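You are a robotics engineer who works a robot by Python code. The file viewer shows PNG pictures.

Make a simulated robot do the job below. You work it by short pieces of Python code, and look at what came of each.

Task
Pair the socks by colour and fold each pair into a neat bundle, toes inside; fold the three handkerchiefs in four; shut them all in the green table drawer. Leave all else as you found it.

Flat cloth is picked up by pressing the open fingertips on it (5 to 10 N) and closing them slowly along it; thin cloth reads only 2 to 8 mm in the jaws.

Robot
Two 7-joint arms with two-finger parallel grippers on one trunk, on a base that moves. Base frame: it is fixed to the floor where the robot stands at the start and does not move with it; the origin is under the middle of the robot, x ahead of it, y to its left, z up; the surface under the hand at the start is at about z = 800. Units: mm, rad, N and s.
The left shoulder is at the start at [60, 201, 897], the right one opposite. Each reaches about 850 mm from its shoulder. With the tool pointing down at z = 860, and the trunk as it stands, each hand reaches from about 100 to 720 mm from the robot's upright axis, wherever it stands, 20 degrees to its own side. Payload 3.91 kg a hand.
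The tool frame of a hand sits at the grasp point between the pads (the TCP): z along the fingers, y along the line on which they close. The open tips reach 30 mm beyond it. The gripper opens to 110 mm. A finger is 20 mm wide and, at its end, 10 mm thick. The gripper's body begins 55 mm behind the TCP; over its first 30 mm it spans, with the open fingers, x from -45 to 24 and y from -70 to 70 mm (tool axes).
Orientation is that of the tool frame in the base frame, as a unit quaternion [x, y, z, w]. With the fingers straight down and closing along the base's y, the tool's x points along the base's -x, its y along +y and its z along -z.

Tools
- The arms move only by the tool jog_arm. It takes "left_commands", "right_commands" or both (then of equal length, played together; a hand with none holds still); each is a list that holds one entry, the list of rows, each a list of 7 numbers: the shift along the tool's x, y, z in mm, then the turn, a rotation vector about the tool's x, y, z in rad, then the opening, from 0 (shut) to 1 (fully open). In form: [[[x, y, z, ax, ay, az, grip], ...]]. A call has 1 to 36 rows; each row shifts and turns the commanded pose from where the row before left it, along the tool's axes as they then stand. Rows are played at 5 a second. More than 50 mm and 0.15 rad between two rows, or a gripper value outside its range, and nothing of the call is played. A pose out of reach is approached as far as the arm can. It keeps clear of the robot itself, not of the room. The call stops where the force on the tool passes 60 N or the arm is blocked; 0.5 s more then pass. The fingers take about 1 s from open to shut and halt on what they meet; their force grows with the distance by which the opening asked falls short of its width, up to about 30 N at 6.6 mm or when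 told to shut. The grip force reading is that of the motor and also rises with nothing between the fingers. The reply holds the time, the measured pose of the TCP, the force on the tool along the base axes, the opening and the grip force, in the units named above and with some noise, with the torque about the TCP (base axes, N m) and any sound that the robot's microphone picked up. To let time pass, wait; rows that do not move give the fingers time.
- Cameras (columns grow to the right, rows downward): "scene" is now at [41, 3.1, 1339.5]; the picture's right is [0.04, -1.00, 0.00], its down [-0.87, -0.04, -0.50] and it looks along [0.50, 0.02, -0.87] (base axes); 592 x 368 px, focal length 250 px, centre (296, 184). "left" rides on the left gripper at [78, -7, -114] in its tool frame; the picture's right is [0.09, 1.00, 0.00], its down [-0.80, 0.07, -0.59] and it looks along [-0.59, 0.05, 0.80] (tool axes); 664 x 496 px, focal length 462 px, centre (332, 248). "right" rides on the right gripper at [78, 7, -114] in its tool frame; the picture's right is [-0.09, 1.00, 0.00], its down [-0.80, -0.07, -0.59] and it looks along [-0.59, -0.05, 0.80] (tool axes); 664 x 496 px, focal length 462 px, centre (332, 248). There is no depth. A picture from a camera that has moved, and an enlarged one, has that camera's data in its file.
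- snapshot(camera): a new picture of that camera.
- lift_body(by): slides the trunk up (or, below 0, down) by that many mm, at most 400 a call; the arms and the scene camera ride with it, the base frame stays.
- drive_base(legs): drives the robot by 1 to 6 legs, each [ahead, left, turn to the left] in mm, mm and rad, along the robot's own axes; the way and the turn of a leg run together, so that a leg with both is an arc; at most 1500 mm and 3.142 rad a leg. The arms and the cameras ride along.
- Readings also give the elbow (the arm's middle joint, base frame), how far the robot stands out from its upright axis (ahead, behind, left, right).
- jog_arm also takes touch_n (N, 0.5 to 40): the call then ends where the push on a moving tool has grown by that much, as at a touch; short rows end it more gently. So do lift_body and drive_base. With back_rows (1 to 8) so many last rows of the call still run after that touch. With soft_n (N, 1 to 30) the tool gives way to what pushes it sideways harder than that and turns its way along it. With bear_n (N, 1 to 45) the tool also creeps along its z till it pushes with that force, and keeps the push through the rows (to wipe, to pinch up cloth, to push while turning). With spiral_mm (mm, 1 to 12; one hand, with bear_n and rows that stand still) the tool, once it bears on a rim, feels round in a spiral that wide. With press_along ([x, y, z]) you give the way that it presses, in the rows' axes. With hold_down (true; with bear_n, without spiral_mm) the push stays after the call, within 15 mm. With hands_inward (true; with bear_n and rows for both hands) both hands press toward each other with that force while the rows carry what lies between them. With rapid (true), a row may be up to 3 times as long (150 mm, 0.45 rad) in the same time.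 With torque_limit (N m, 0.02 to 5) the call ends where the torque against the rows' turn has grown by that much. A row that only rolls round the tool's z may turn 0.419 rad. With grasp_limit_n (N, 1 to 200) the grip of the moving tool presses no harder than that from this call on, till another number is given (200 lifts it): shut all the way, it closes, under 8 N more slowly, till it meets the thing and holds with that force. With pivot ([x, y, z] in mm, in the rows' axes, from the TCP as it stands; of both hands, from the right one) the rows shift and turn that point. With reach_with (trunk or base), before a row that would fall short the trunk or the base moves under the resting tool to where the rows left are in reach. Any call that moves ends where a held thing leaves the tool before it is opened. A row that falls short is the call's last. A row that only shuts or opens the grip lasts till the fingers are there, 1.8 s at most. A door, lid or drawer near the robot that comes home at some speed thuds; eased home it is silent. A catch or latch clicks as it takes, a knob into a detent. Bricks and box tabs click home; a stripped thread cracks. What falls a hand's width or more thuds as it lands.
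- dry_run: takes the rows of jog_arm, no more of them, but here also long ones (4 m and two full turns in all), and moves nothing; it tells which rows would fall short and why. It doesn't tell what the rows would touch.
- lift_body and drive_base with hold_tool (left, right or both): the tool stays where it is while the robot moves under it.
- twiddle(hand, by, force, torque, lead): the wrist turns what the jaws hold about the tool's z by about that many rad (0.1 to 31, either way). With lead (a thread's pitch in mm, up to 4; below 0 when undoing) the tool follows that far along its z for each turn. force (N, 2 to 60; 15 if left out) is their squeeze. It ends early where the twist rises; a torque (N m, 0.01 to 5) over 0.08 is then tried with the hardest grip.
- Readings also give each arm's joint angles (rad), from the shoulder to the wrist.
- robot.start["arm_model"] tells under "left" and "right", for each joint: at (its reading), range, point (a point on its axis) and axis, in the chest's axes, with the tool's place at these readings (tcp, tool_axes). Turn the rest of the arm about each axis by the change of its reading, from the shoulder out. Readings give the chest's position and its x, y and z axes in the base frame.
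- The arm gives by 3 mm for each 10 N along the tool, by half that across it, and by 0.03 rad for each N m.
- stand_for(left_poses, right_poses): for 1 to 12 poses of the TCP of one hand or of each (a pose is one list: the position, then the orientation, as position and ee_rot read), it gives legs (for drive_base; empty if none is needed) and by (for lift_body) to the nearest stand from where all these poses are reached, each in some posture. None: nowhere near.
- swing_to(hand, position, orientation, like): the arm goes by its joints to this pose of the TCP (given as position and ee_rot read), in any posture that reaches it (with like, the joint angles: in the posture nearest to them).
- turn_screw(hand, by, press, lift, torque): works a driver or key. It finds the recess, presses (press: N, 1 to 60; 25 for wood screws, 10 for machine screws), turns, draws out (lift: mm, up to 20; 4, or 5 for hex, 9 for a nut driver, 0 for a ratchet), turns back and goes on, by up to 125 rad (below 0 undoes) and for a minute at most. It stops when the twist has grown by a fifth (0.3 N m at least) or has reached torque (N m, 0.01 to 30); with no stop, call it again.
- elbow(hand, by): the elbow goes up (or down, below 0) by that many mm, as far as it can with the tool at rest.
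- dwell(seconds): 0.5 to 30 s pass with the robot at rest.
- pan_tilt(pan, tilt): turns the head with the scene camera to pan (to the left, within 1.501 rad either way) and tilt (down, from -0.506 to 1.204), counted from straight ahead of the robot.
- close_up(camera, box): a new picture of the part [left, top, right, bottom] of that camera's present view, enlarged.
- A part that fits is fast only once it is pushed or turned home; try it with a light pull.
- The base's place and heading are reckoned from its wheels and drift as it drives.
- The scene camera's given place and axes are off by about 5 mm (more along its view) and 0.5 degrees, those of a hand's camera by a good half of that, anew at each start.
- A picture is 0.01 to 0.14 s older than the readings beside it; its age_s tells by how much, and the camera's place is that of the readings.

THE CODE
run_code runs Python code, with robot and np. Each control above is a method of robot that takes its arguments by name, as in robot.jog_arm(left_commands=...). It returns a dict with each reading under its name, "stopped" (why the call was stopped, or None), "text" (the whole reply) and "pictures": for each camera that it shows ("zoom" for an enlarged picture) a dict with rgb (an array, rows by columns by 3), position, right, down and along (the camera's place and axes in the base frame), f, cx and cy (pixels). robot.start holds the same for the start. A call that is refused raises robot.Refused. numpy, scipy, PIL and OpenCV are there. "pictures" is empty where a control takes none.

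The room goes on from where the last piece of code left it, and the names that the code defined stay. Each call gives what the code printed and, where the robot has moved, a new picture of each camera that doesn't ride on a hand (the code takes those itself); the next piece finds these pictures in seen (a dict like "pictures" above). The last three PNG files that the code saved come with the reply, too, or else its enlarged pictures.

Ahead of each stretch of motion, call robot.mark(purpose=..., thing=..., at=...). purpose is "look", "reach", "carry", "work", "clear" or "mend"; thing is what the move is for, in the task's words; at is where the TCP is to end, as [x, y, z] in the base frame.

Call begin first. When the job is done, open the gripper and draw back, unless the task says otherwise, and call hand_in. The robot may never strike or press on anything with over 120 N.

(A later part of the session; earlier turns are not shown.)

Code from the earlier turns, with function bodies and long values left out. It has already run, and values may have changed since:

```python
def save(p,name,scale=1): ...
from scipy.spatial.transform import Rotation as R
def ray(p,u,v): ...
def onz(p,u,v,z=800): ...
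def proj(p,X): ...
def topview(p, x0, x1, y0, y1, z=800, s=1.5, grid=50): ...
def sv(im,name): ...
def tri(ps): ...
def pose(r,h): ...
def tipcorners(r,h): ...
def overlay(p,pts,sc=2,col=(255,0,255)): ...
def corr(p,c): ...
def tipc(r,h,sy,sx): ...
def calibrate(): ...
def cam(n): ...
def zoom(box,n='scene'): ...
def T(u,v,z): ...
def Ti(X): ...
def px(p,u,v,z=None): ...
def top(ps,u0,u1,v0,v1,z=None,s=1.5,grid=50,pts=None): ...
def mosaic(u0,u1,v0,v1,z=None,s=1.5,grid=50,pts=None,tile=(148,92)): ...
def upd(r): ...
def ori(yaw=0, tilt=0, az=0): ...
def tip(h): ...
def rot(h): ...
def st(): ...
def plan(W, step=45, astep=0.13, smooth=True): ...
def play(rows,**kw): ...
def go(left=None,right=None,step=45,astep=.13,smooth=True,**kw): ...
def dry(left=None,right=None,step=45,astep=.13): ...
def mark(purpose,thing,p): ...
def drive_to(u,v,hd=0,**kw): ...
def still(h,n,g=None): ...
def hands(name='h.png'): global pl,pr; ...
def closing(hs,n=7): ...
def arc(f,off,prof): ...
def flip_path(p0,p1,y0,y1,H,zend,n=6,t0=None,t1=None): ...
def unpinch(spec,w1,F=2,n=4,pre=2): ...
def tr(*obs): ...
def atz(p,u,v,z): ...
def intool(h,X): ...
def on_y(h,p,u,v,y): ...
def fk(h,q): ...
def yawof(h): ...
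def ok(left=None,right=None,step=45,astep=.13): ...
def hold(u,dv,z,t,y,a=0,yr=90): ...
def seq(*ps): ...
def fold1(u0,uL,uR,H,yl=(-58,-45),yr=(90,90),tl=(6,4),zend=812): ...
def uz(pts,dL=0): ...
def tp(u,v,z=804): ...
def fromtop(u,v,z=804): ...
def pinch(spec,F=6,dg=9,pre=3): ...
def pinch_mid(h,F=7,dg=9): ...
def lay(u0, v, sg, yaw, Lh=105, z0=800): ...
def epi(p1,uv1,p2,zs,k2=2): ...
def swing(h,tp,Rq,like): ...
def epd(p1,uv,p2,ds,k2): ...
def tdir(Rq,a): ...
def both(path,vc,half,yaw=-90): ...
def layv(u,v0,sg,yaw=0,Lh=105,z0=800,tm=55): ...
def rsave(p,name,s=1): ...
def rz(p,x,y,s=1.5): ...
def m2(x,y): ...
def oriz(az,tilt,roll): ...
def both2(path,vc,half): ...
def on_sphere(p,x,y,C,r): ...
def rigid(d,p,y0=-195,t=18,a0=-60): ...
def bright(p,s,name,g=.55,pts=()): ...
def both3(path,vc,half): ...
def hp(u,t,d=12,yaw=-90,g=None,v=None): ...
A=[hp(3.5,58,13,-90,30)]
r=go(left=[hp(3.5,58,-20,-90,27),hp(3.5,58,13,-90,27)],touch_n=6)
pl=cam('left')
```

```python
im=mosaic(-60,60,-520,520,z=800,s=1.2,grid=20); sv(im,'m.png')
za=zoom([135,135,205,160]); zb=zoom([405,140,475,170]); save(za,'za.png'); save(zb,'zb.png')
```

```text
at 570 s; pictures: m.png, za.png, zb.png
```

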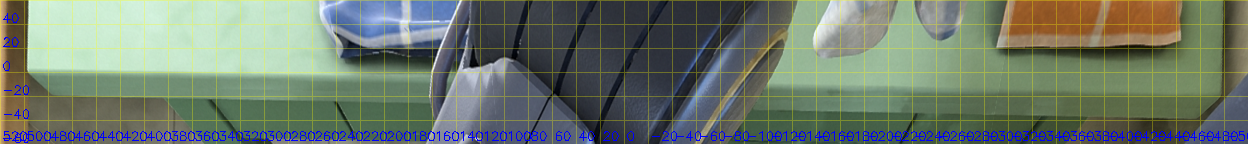

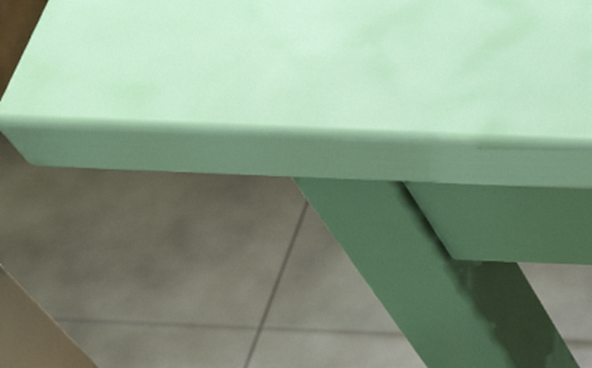

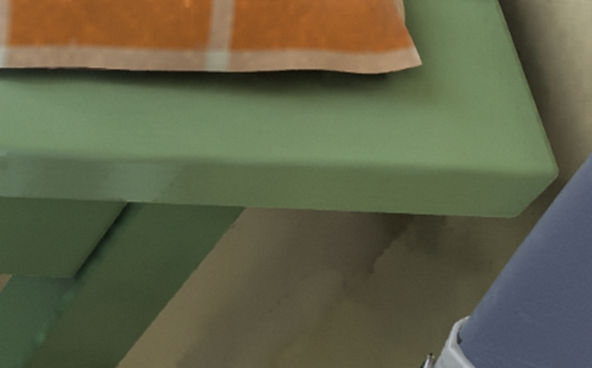

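```python
a=px(za,33,165,772); b=px(zb,515,216,772); print(a,b); SL=(a[0]-b[0])/(a[1]-b[1]); print(SL)
t0=tip('left'); BAR=t0-tdir(rot('left'),[0,0,12.5])+[0,0,0.7]; print(BAR); U0=BAR[0]
def hq(d,t,g=None,dep=12.5):
    o=R.from_rotvec([0,0,-SL*0.5])*ori(-90,t,0); return (np.array([U0-d,BAR[1]+SL*d,BAR[2]])+tdir(o,[0,0,dep]),o,g)
mark('work','green table drawer',hq(245,10)[0])
r=go(left=[hq(50,56)],step=14); st(); pl=cam('left'); save(pl,'pl.png')
```

```text
[  1.9716988  498.63437148 772.        ] [ -17.7157108  -499.52868712  772.        ]
0.01972364077375111
[  5.05610378  11.5804271  717.01848269]
left tip [-28.9  12.3 709.5] z [ 0.83 -0.01 -0.55] w 9.8 gf 24.3 F [14.2 -2.9  0.3] elb [-271.  -14. 1148.] q [-1.    1.19 -0.45  2.2   0.66 -0.85 -1.44]
right tip [   0.  -189.9  985.2] z [-0. -0. -1.] w 2.8 gf 29.7 F [ 0.7  0.2 -0.6] elb [-313. -209. 1252.] q [-0.71  0.53 -0.71  1.28 -0.02  1.47  0.07]
t 571.3 stopped None out [550.0, 290.0, 300.0, 300.0] base [-502.  -13.    0.] chest z 939.5
at 571 s; pictures: scene, pl.png
```

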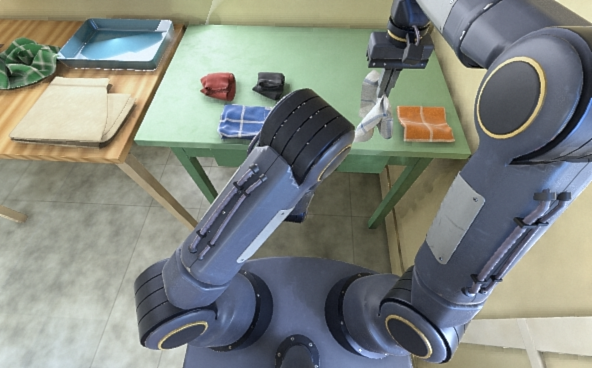

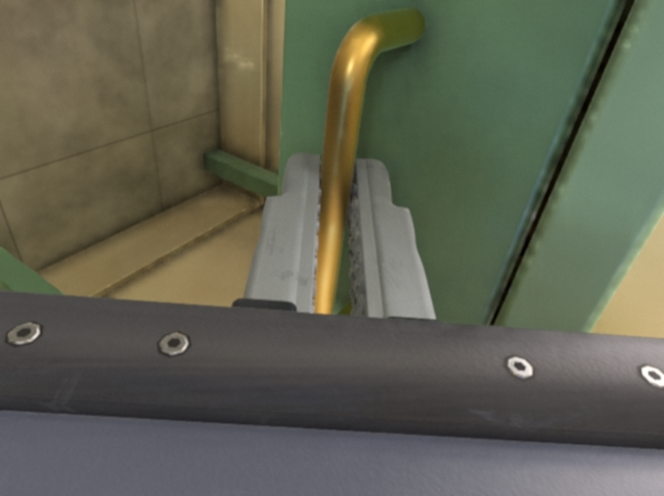

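```python
P=[hq(125,35),hq(200,18),hq(248,10)]
if ok(left=P):
    r=go(left=P,step=22,astep=.09); st(); pl=cam('left'); save(pl,'pl.png')
```

```text
left tip [-241.7   16.   708.6] z [ 0.18 -0.   -0.98] w 9.8 gf 24.0 F [15.8 -1.7  2. ] elb [-414.   12. 1225.] q [-1.47  0.91 -0.73  2.41  0.98  0.24 -1.67]
right tip [ 2.000e-01 -1.898e+02  9.850e+02] z [-0. -0. -1.] w 2.8 gf 29.8 F [ 0.6 -0.1 -0.8] elb [-312. -209. 1251.] q [-0.71  0.53 -0.71  1.27 -0.02  1.48  0.07]
t 574.3 stopped None out [550.0, 290.0, 290.0, 300.0] base [-502.  -13.    0.] chest z 938.8
at 574 s; pictures: scene, pl.png
```

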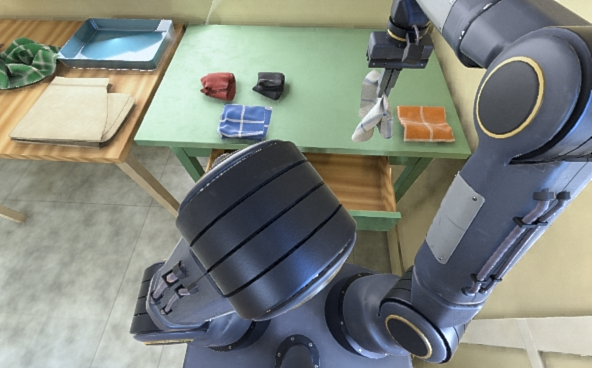

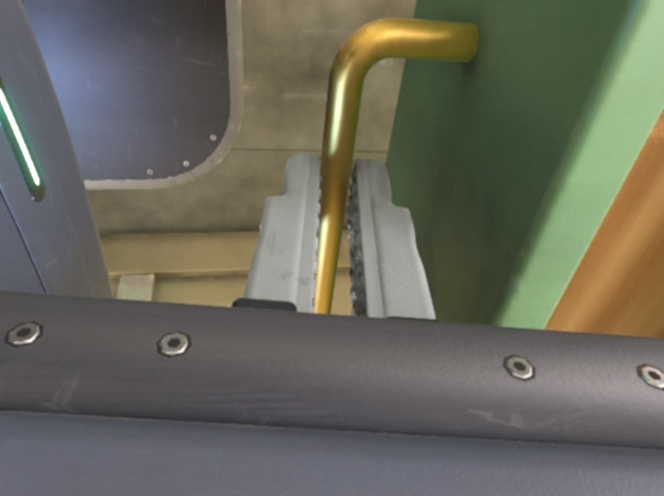

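```python
t0=tip('left'); Rq=rot('left')
L=[(t0+[2,0,0],None,18,2),(t0+[2,0,0]+tdir(Rq,[0,0,-30]),None,18),((-238,20,800),ori(-88,6,0),20),((-140,130,880),ori(-50,4,0),30),((60,255,900),ori(0,0,0),44)]
if ok(left=L):
    mark('clear','green table drawer',L[-1][0]); go(left=L); st(); hands('h.png')
    z2=zoom([185,130,425,250]); save(z2,'z2.png',1.7)
```

```text
left tip [ 58.8 254.2 893.5] z [-0.02  0.   -1.  ] w 42.5 gf 0.1 F [ 0.6 -0.1  0.9] elb [-210.  103. 1168.] q [-0.6   0.99 -1.35  1.17  0.64  1.46 -0.51]
right tip [-6.000e-01 -1.894e+02  9.856e+02] z [-0. -0. -1.] w 2.8 gf 29.8 F [ 0.4 -0.1 -0.5] elb [-313. -209. 1251.] q [-0.71  0.53 -0.71  1.27 -0.02  1.48  0.07]
t 578.8 stopped None out [620.0, 290.0, 320.0, 300.0] base [-502.  -13.    0.] chest z 938.7
at 579 s; pictures: scene, h.png, z2.png
```

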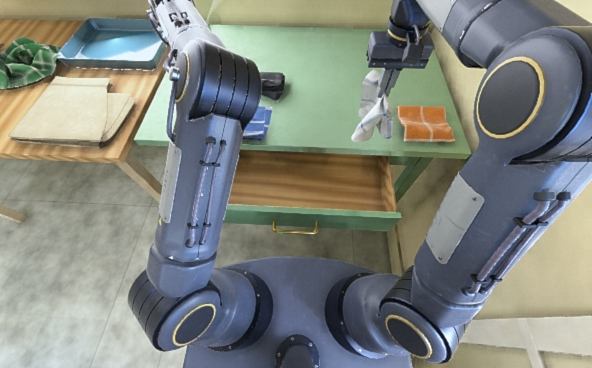

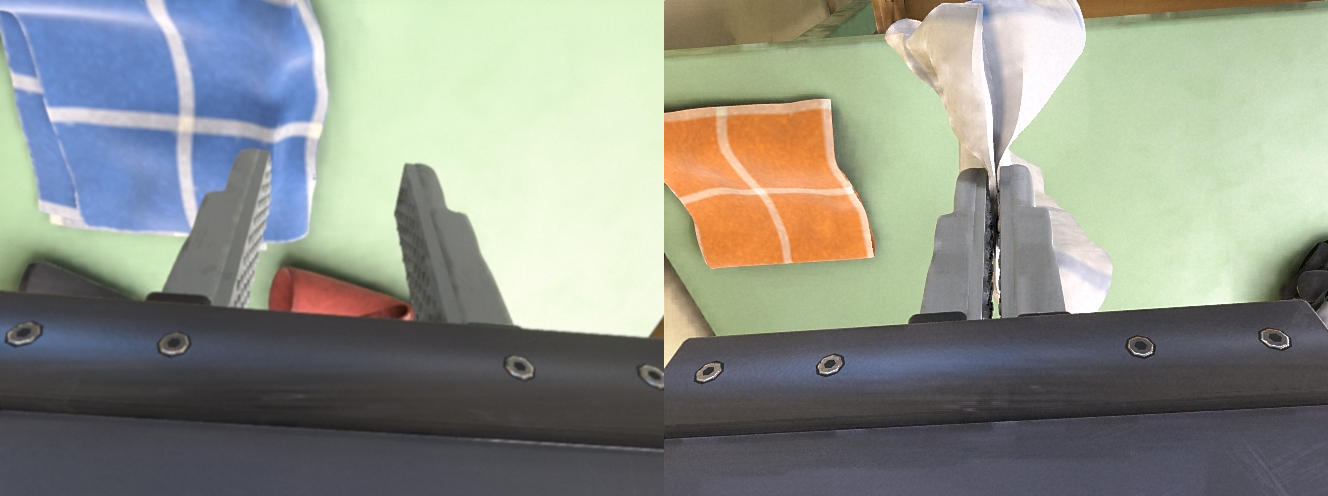

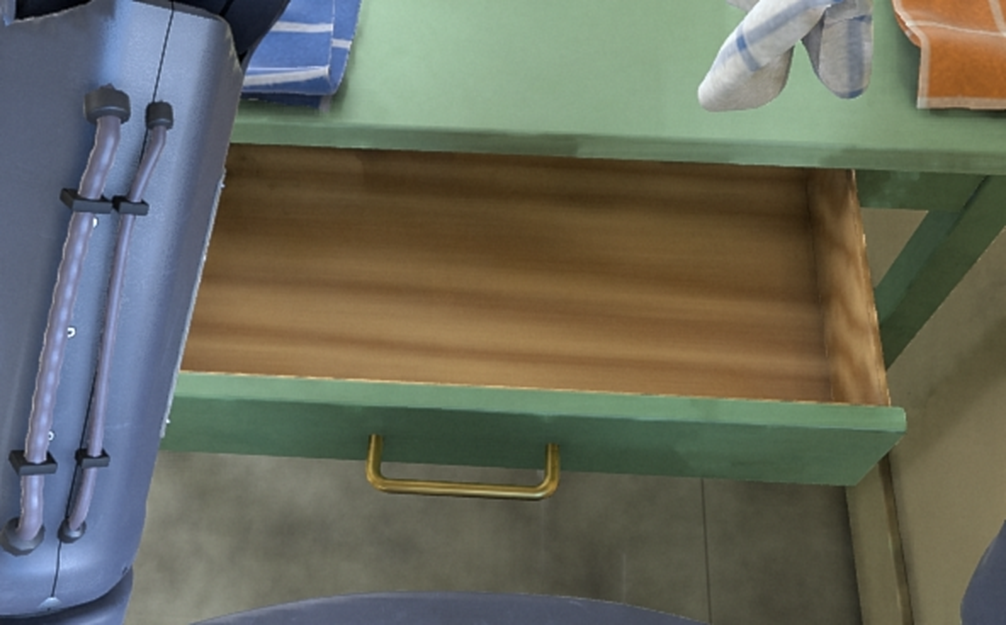

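```python
s=1.7
p1=px(z2,375/s,438/s,717); p2=px(z2,552/s,447/s,717); print('posts',p1,p2)
def on_u(p,x,y,u):
    o,d=ray(p,x,y); a=Ti(o); b=Ti(o+d)-a; return (a+b*(u-a[0])/b[0]).round(1)
def on_v(p,x,y,v):
    o,d=ray(p,x,y); a=Ti(o); b=Ti(o+d)-a; return (a+b*(v-a[1])/b[1]).round(1)
uf=p2[0]-3.5
print('front top R',on_u(z2,905/s,428/s,uf),'bottom R',on_u(z2,857/s,486/s,uf))
zt_=on_u(z2,905/s,428/s,uf)[2]
print('front inner top',px(z2,500/s,386/s,zt_),px(z2,200/s,372/s,zt_),px(z2,885/s,405/s,zt_))
for zz in (750,760,768): print('side top',zz,px(z2,887/s,402/s,zz).round(1),px(z2,853/s,172/s,zz).round(1))
for vv in (-215,-220,-225,-230): print('floor seam',vv,on_v(z2,830/s,400/s,vv),on_v(z2,807/s,172/s,vv))
z3=zoom([360,145,410,235]); bright(z3,1.8,'z3.png',g=.7)
```

```text
posts [-209.15117224   64.91271635  717.        ] [-211.66743346  -55.19413241  717.        ]
front top R [-215.2 -269.7  777.7] bottom R [-215.2 -275.3  668. ]
front inner top [-195.00711923  -18.152004    777.7       ] [-191.52608611  173.62056027  777.7       ] [-200.09918307 -259.7535682   777.7       ]
side top 750 [-185.8 -272.9  750. ] [-6.000e-01 -2.779e+02  7.500e+02]
side top 760 [-190.2 -268.7  760. ] [  -7.9 -273.6  760. ]
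side top 768 [-193.7 -265.4  768. ] [ -13.8 -270.2  768. ]
floor seam -215 [-211.1 -215.   807.7] [ -58.2 -215.   827.3]
floor seam -220 [-204.9 -220.   793.8] [ -48.4 -220.   813.9]
floor seam -225 [-198.8 -225.   779.8] [ -38.5 -225.   800.4]
floor seam -230 [-192.6 -230.   765.9] [ -28.7 -230.   787. ]
at 579 s; pictures: z3.png
```

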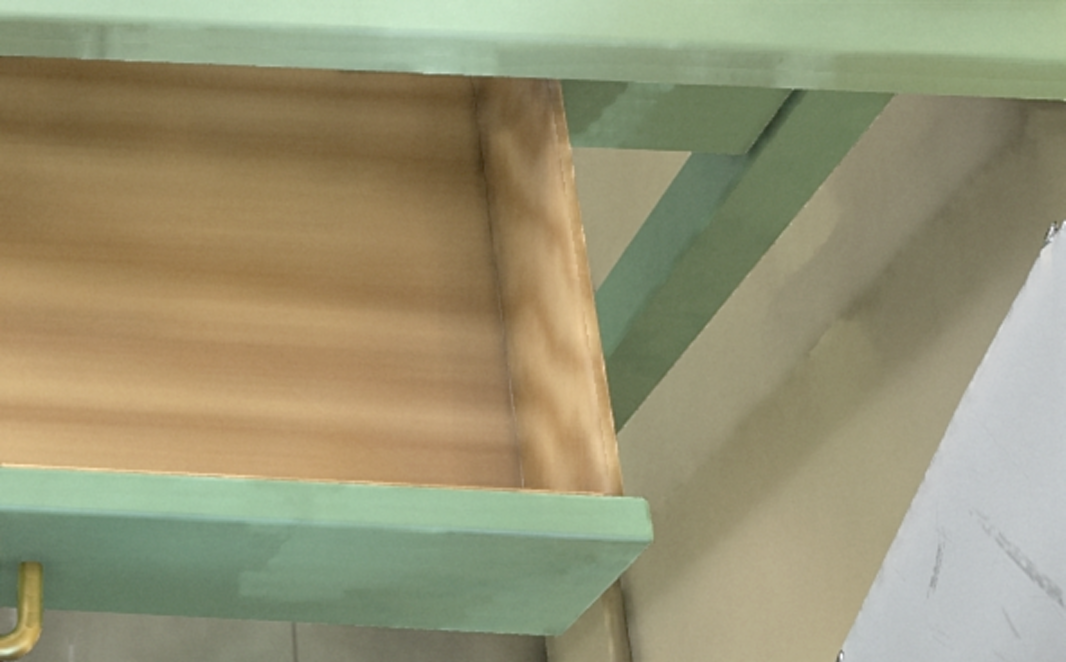

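```python
FL=681.
def laypath(u,v0,sg,Lh,tm=45,z0=None,yaw=0,drag=12):
    z0=FL if z0 is None else z0; az=-90 if sg>0 else 90
    pts=[(0,Lh+22,0),(14,Lh+6,6),(34,Lh-8,13),(62,Lh*.76,26),(88,Lh*.52,40),(Lh-3,32,52),(Lh-3+drag,25,55)]
    return [((u+SL*(v0+sg*d),v0+sg*d,z0+h),ori(yaw-np.degrees(SL),t*tm/55,az),None) for d,h,t in pts]
W=[((-70,-20,975),ori(0,0,0),None),((-93,170,950),None,None),((-93,232,880),None,None)]+laypath(-98,238,-1,115)
print(ok(right=W))
z2=zoom([335,50,415,150]); save(z2,'z2.png',1.5)
```

```text
right hand would fall short: row 7, 8, 9, 10, 11, 12, 13 (row 7: the arm would meet the other arm; short by 5.0 mm and 0.0 rad; another posture of the arm reaches the last pose; with reach_with the robot looks for a place from which the rows are in reach)
False
at 579 s; pictures: scene, z2.png
```

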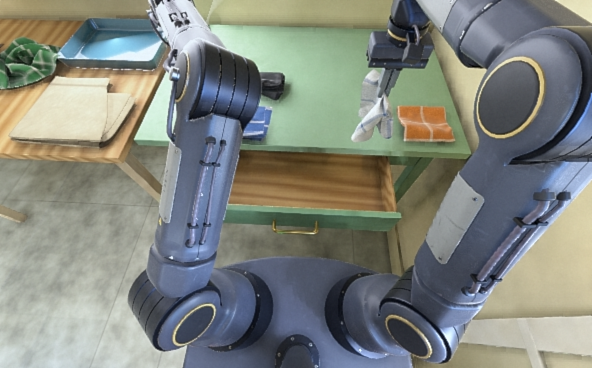

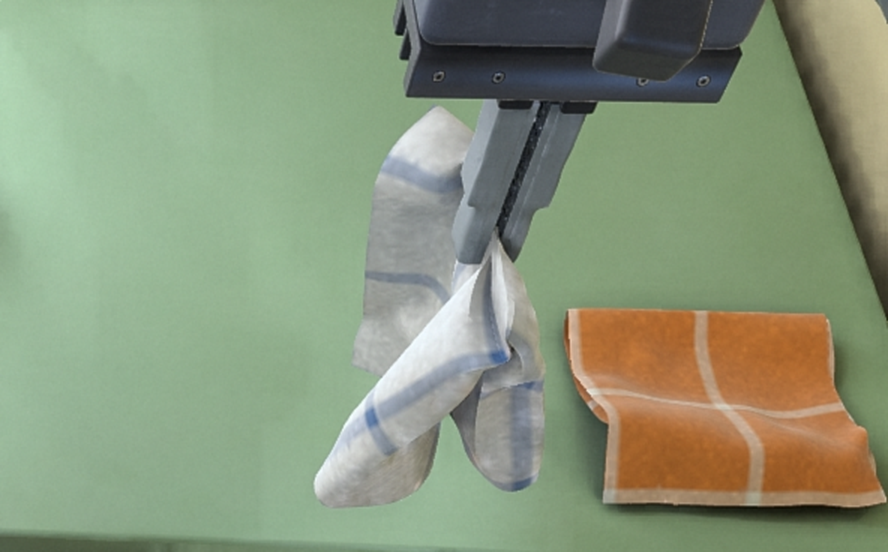

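```python
def laypath(u,v0,sg,Lh,tm=46,z0=None,yaw=0,drag=14):
    z0=FL if z0 is None else z0; az=-90 if sg>0 else 90
    pts=[(0,Lh+20,0),(14,Lh+5,6),(36,Lh-9,13),(Lh*.55,Lh*.76,26),(Lh*.78,Lh*.52,40),(Lh-5,33,52),(Lh-5+drag,26,55)]
    return [((u+SL*(v0+sg*d),v0+sg*d,z0+h),ori(yaw-np.degrees(SL),t*tm/55,az),None) for d,h,t in pts]
W=[((-65,-205,975),ori(-1,0,0),None),((-97,-228,930),None,None)]+laypath(-93,-232,1,122)
if ok(right=W):
    mark('carry','white handkerchief',W[-1][0]); go(right=W[:3],step=35); st(); hands('h.png'); z2=zoom([320,130,430,230]); bright(z2,1.5,'z2.png',g=.8)
```

```text
left tip [ 58.7 254.3 892.8] z [-0.02  0.   -1.  ] w 42.5 gf 0.0 F [0.7 0.  1. ] elb [-210.  103. 1169.] q [-0.6   0.99 -1.35  1.17  0.64  1.46 -0.51]
right tip [ -95.8 -231.6  822.3] z [-0.    0.01 -1.  ] w 2.8 gf 30.2 F [ 0.5  0.  -0.4] elb [-336. -239. 1259.] q [-0.68  0.41 -0.76  1.95 -0.09  0.87  0.04]
t 581.8 stopped None out [620.0, 290.0, 320.0, 300.0] base [-502.  -13.    0.] chest z 939.0
at 582 s; pictures: scene, h.png, z2.png
```

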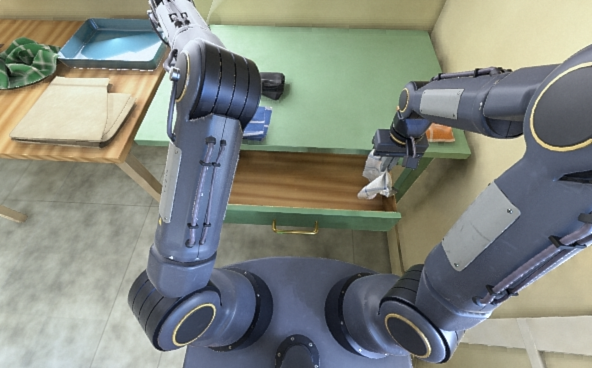

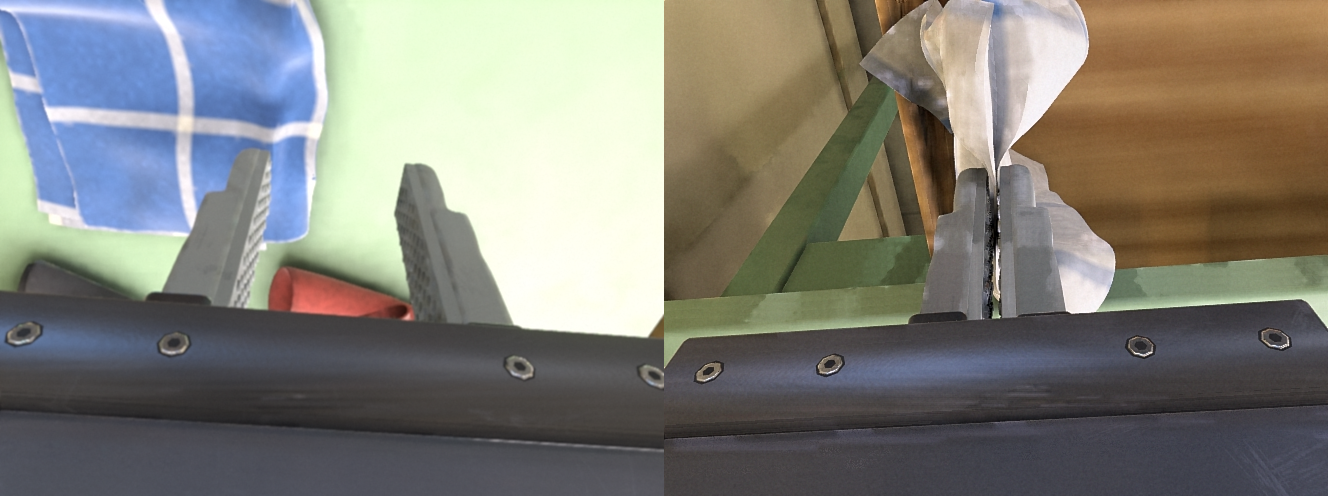

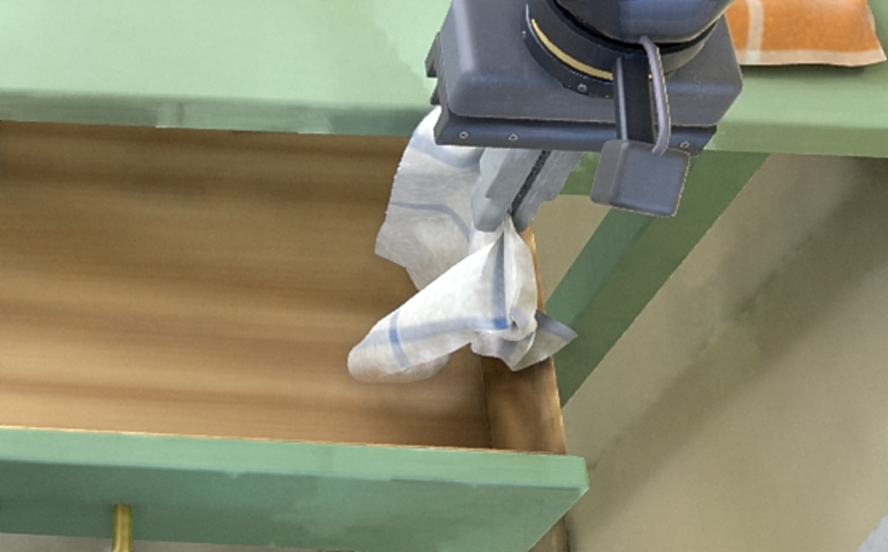

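```python
go(right=[((-96,-190,828),None,None,3)]); st(); pr=cam('right'); save(pr,'pr.png'); z2=zoom([320,130,430,230]); bright(z2,1.5,'z2.png',g=.8)
```

```text
left tip [ 58.7 254.3 892.8] z [-0.02  0.   -1.  ] w 42.5 gf 0.0 F [0.7 0.  1. ] elb [-210.  103. 1169.] q [-0.6   0.99 -1.35  1.17  0.64  1.46 -0.51]
right tip [ -96.8 -190.   828.1] z [-0.    0.01 -1.  ] w 2.8 gf 30.2 F [ 0.6 -0.1 -0.4] elb [-339. -224. 1261.] q [-0.77  0.44 -0.73  1.95 -0.08  0.89  0.15]
t 583.4 stopped None out [620.0, 290.0, 320.0, 300.0] base [-502.  -13.    0.] chest z 939.0
at 584 s; pictures: scene, pr.png, z2.png
```

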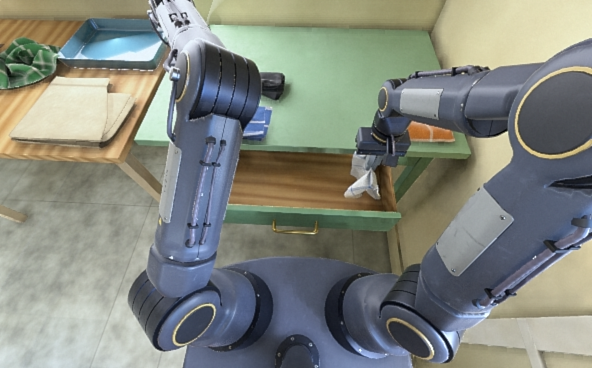

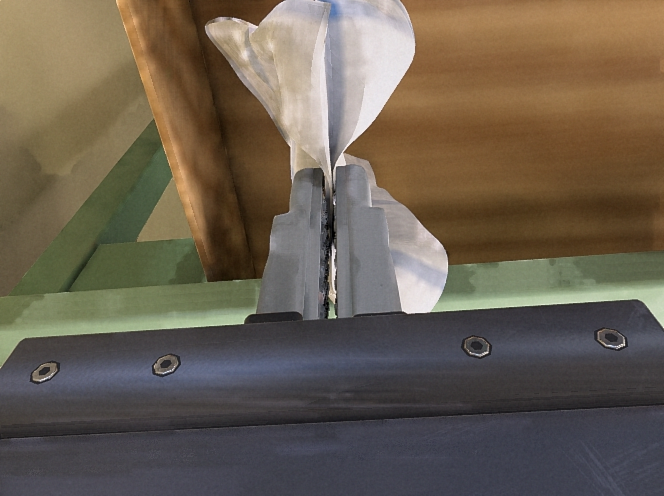

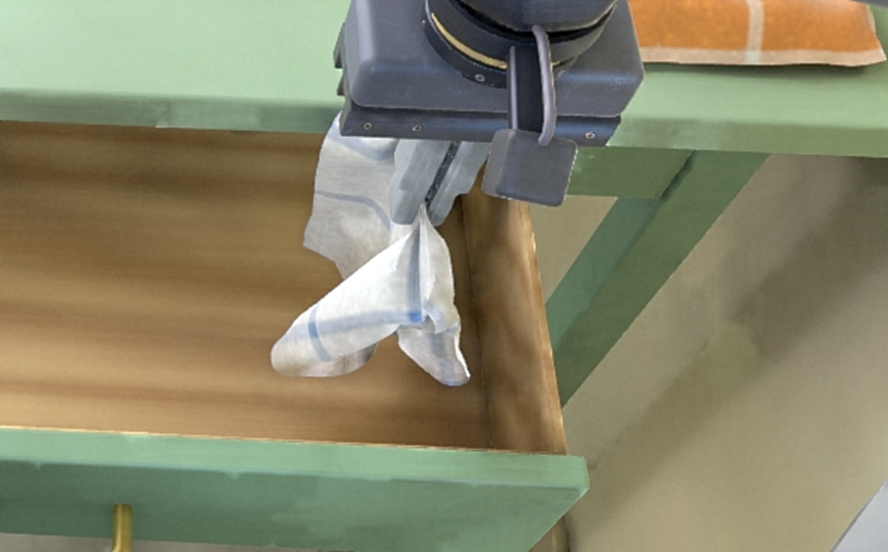

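```python
def line_tri(p1,a1,b1,p2,a2,b2):
    o1,d1=ray(p1,*a1); _,e1=ray(p1,*b1); o2,d2=ray(p2,*a2); _,e2=ray(p2,*b2)
    n2=np.cross(d2,e2); return [Ti(o1+d*(n2@(o2-o1))/(n2@d)).round(1) for d in(d1,e1)]
zr=zoom([100,0,320,290],'right'); bright(zr,1.4,'zr.png',g=.6)
print('floor',line_tri(z2,(465/1.5,200/1.5),(490/1.5,445/1.5),pr,(200,40),(256,275)))
print('rim',line_tri(z2,(528/1.5,210/1.5),(565/1.5,450/1.5),pr,(116,0),(208,280)))
print('L tube',tr((z2,275/1.5,362/1.5),(pr,414,40)),'R tube',tr((z2,465/1.5,380/1.5),(pr,208,25)))
```

```text
floor [array([ -10.4, -258.7,  708.7]), array([-145.9, -268.8,  661.9])]
rim [array([ -48. , -274.4,  756.4]), array([-224.7, -237.7,  836.5])]
L tube (array([-112.9, -142.7,  695. ]), [array([-0.8, -1. ]), array([-1.3, -1.5])]) R tube (array([-135.2, -243.1,  721. ]), [array([4.9, 0.7]), array([7.9, 0.9])])
at 585 s; pictures: zr.png
```

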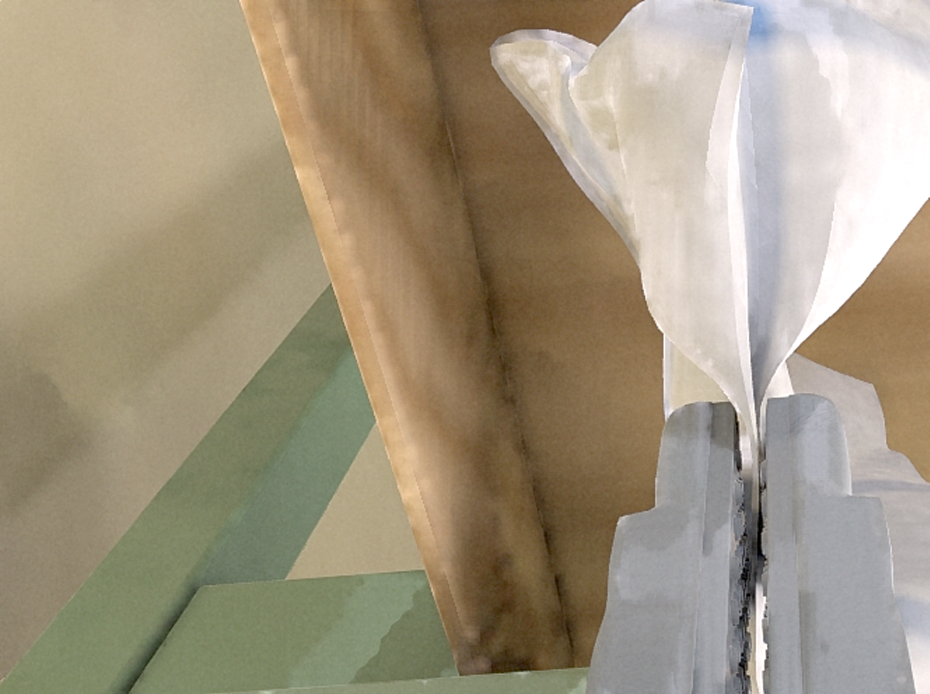

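```python
pts=[(-205,822,10),(-186,808,16),(-162,794,24),(-130,770,32),(-95,740,40),(-58,713,46),(-28,705,46)]
W=[((-93+SL*v,v,z),ori(-1,t,-90),None) for v,z,t in pts]
if ok(right=W):
    mark('carry','white handkerchief',W[-1][0]); go(right=W,step=30); st(); pr=cam('right'); save(pr,'pr.png'); z2=zoom([280,130,410,225]); bright(z2,1.5,'z2.png',g=.8)
```

```text
left tip [ 58.7 255.2 892.5] z [-0.02  0.   -1.  ] w 42.5 gf 0.1 F [ 0.8 -0.1  0.8] elb [-210.  103. 1169.] q [-0.6   0.99 -1.35  1.17  0.64  1.46 -0.51]
right tip [-92.7 -29.  703.8] z [ 0.   -0.72 -0.69] w 2.8 gf 30.3 F [-0.2 -0.7 -0.2] elb [-225.  -14. 1106.] q [-0.84  1.31 -0.18  1.39 -0.61  1.4   1.16]
t 589.8 stopped None out [620.0, 290.0, 320.0, 300.0] base [-502.  -13.    0.] chest z 939.4
at 590 s; pictures: scene, pr.png, z2.png
```

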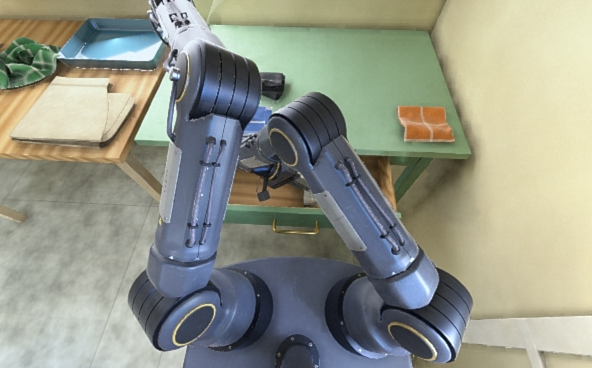

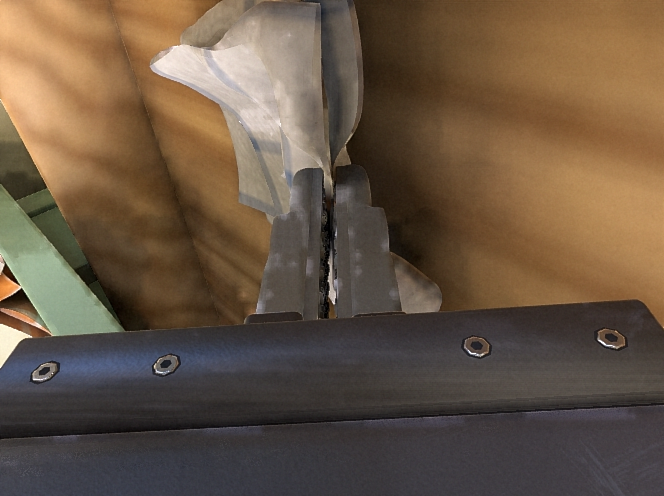

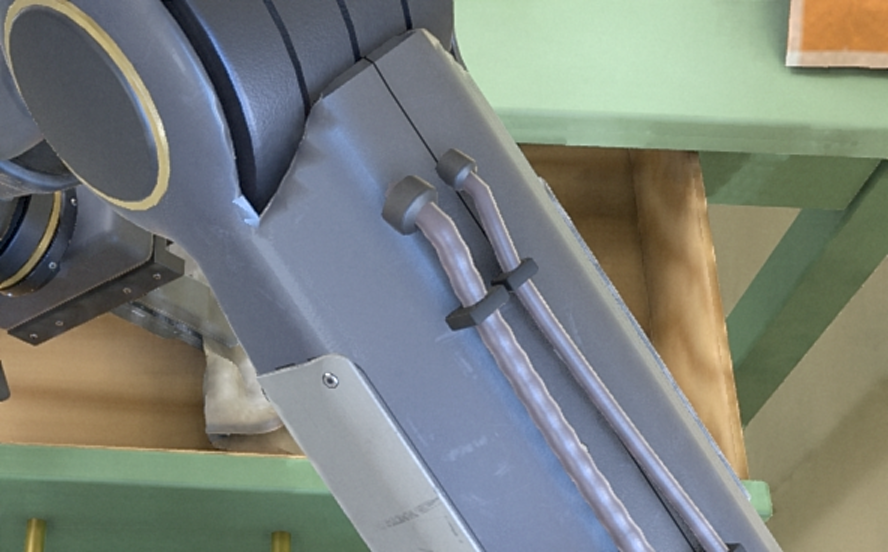

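```python
zr=zoom([120,0,480,330],'right'); bright(zr,1.5,'zr.png',g=.6)
```

```text
at 590 s; pictures: zr.png
```

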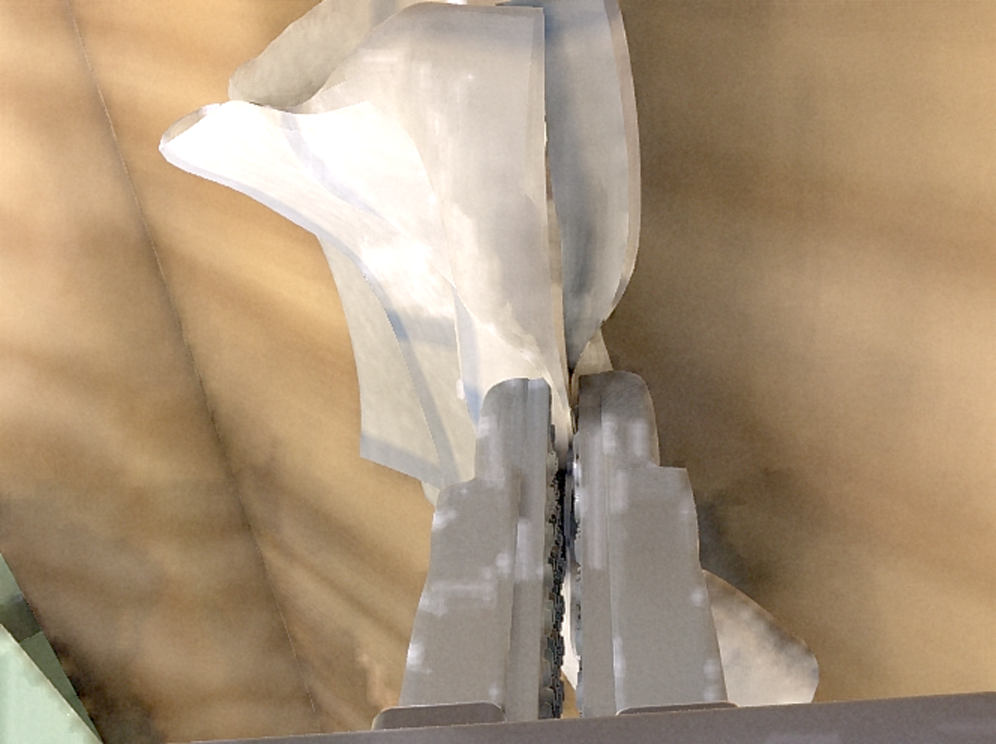

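```python
W=[((-93,-27,701),None,22,2),((-92,8,730),None,24),((-92,20,790),ori(-1,30,-90),30),((-80,-120,880),ori(-15,8,-90),36),((20,-300,900),ori(-50,0,0),44)]
if ok(right=W):
    mark('clear','white handkerchief',W[2][0]); go(right=W[:4],step=40); st(); pr=cam('right'); save(pr,'pr.png'); z2=zoom([270,135,400,220]); bright(z2,1.5,'z2.png',g=.8)
    sv(top([pr],-200,0,-270,100,z=682,s=2.4,grid=20),'t.png')
```

```text
left tip [ 58.7 254.4 892.7] z [-0.02  0.   -1.  ] w 42.5 gf 0.1 F [ 0.8 -0.1  0.9] elb [-210.  103. 1169.] q [-0.6   0.99 -1.35  1.17  0.64  1.46 -0.51]
right tip [ -79.5 -120.5  880.3] z [-0.   -0.13 -0.99] w 35.0 gf 0.0 F [ 0.7  0.1 -0.2] elb [-311. -251. 1249.] q [-0.49  0.45 -0.05  1.74 -0.44  1.21  0.92]
t 593.6 stopped None out [620.0, 290.0, 320.0, 310.0] base [-502.  -13.    0.] chest z 939.1
at 594 s; pictures: scene, pr.png, z2.png, t.png
```

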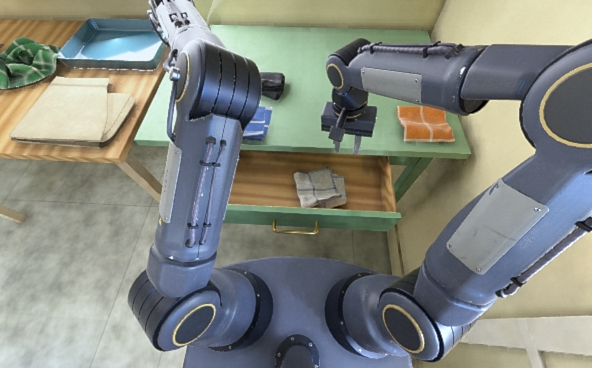

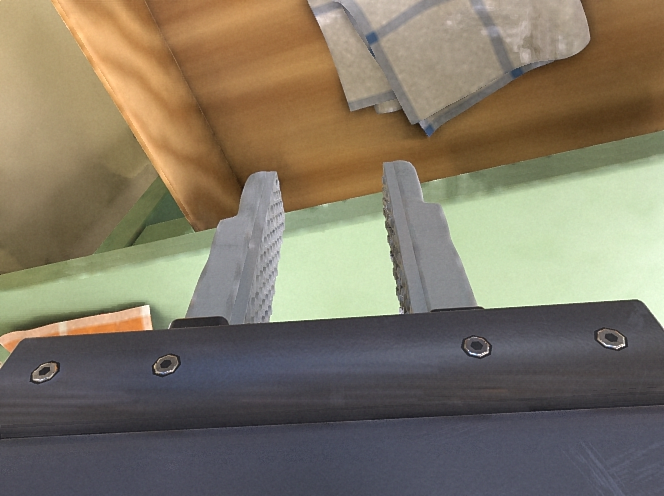

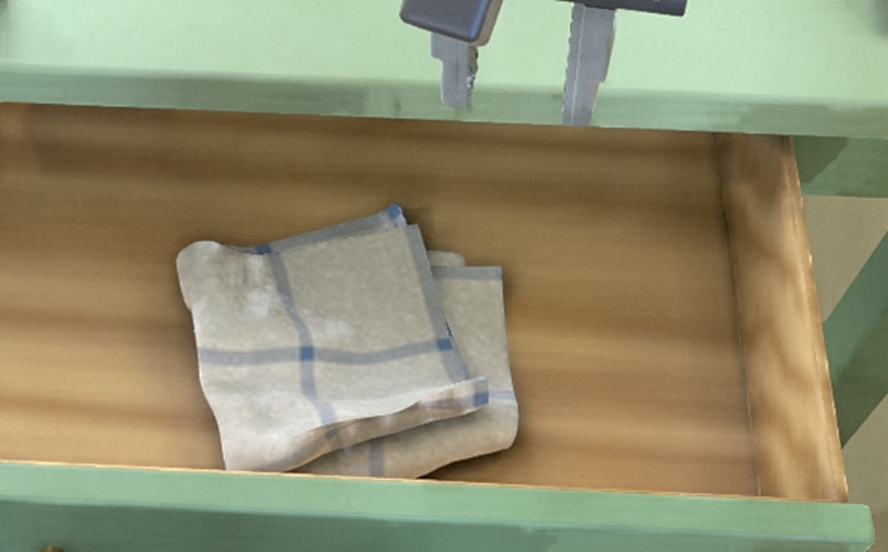

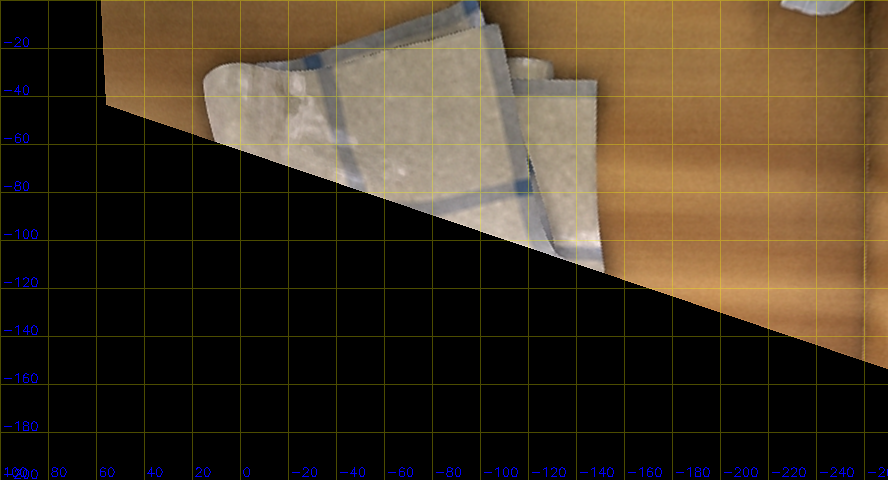

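```python
W=[((-115,-105,775),ori(-72,0,0),38)]
if ok(right=W):
    mark('mend','white handkerchief',(-130,-110,695)); go(right=W,step=40); st(); pr=cam('right'); bright(pr,1.4,'pr.png',g=.7); z2=zoom([275,150,375,220]); bright(z2,1.5,'z2.png',g=.8)
```

```text
left tip [ 58.7 254.5 892.7] z [-0.02  0.   -1.  ] w 42.5 gf 0.0 F [ 0.8 -0.2  0.9] elb [-210.  103. 1169.] q [-0.6   0.99 -1.35  1.17  0.64  1.46 -0.51]
right tip [-115.2 -105.   774.3] z [ 0. -0. -1.] w 38.2 gf 0.1 F [ 0.9 -0.1 -0.3] elb [-292. -217. 1243.] q [-0.59  0.56 -0.27  2.01 -0.29  0.73  1.84]
t 595.7 stopped None out [620.0, 290.0, 320.0, 300.0] base [-502.  -13.    0.] chest z 939.1
at 596 s; pictures: scene, pr.png, z2.png
```

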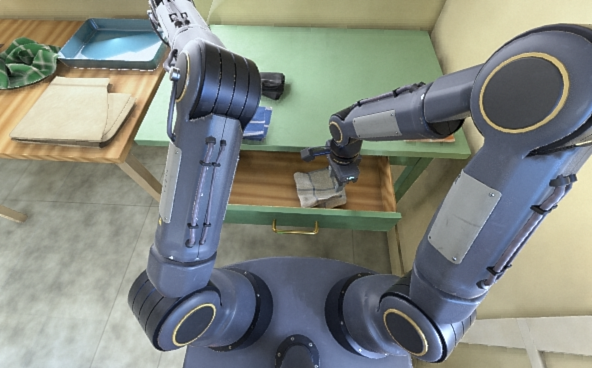

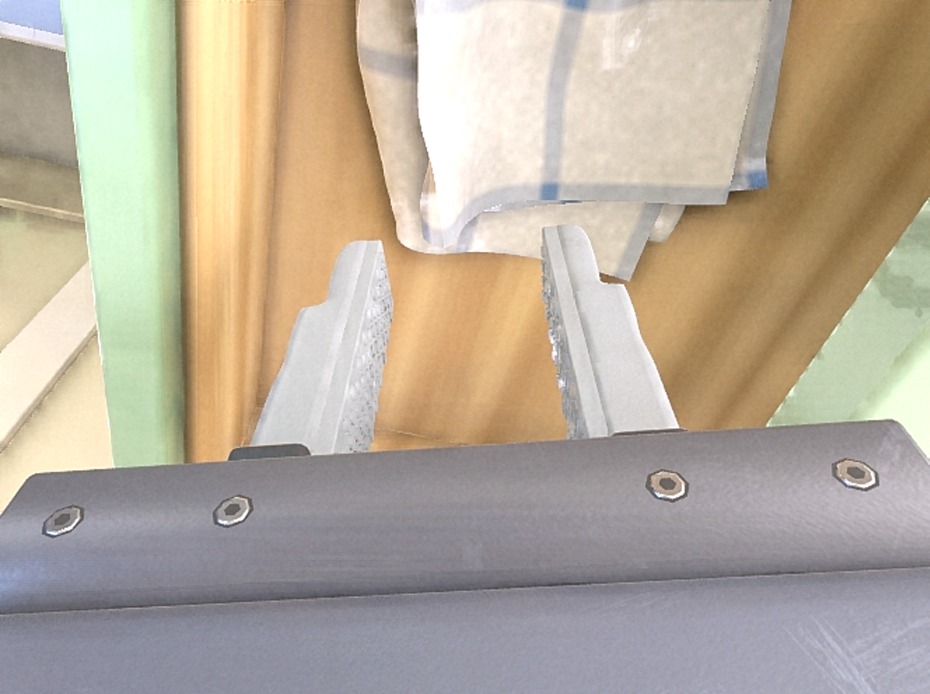

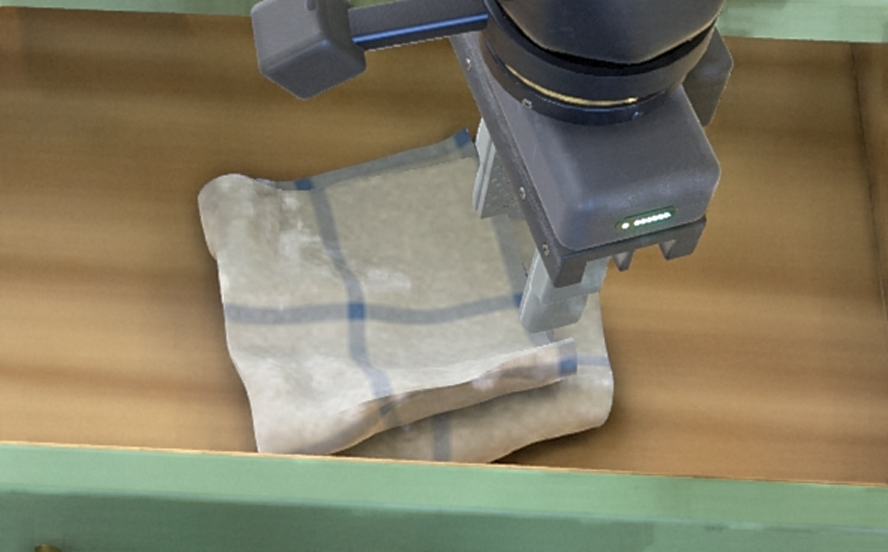

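```python
st()
import inspect
```

```text
left tip [ 58.7 254.5 892.7] z [-0.02  0.   -1.  ] w 42.5 gf 0.0 F [ 0.8 -0.2  0.9] elb [-210.  103. 1169.] q [-0.6   0.99 -1.35  1.17  0.64  1.46 -0.51]
right tip [-115.2 -105.   774.3] z [ 0. -0. -1.] w 38.2 gf 0.1 F [ 0.9 -0.1 -0.3] elb [-292. -217. 1243.] q [-0.59  0.56 -0.27  2.01 -0.29  0.73  1.84]
t 595.7 stopped None out [620.0, 290.0, 320.0, 300.0] base [-502.  -13.    0.] chest z 939.1
at 596 s; pictures: none, as the robot has not moved
```

```python
pr=cam('right'); ps=cam('scene')
save(pr,'a.png',1.5); save(ps,'b.png',2)
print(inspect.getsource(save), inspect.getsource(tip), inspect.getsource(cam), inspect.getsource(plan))
sv(top([pr],-200,40,-220,60,690,3,20),'c.png')
```

```text
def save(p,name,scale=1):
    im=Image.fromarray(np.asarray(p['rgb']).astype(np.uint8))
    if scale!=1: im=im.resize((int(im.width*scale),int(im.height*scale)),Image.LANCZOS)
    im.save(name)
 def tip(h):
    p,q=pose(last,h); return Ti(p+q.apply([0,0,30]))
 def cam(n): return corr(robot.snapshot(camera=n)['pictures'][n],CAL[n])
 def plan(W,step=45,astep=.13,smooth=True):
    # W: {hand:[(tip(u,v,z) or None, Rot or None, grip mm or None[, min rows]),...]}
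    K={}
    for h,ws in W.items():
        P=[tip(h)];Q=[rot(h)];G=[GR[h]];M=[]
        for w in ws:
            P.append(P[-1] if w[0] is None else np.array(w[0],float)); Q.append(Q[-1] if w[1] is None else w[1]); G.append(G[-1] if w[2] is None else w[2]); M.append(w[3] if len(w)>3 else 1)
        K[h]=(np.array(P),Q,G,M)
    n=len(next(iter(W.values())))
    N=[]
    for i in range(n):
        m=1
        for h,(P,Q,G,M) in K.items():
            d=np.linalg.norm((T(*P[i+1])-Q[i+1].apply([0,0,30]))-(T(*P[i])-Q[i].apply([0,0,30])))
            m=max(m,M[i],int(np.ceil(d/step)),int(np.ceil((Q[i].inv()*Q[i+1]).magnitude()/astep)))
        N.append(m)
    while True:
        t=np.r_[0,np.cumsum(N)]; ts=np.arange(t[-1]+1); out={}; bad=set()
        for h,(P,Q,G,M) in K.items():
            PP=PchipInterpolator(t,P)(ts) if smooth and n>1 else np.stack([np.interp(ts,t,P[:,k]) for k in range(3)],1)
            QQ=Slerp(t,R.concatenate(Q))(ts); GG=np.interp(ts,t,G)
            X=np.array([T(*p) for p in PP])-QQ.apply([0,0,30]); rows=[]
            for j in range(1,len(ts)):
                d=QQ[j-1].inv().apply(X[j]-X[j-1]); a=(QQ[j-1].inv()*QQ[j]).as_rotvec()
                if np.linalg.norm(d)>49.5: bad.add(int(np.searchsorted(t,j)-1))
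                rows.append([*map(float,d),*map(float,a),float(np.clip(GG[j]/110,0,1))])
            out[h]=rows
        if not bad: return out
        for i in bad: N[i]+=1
at 596 s; pictures: a.png, b.png, c.png
```

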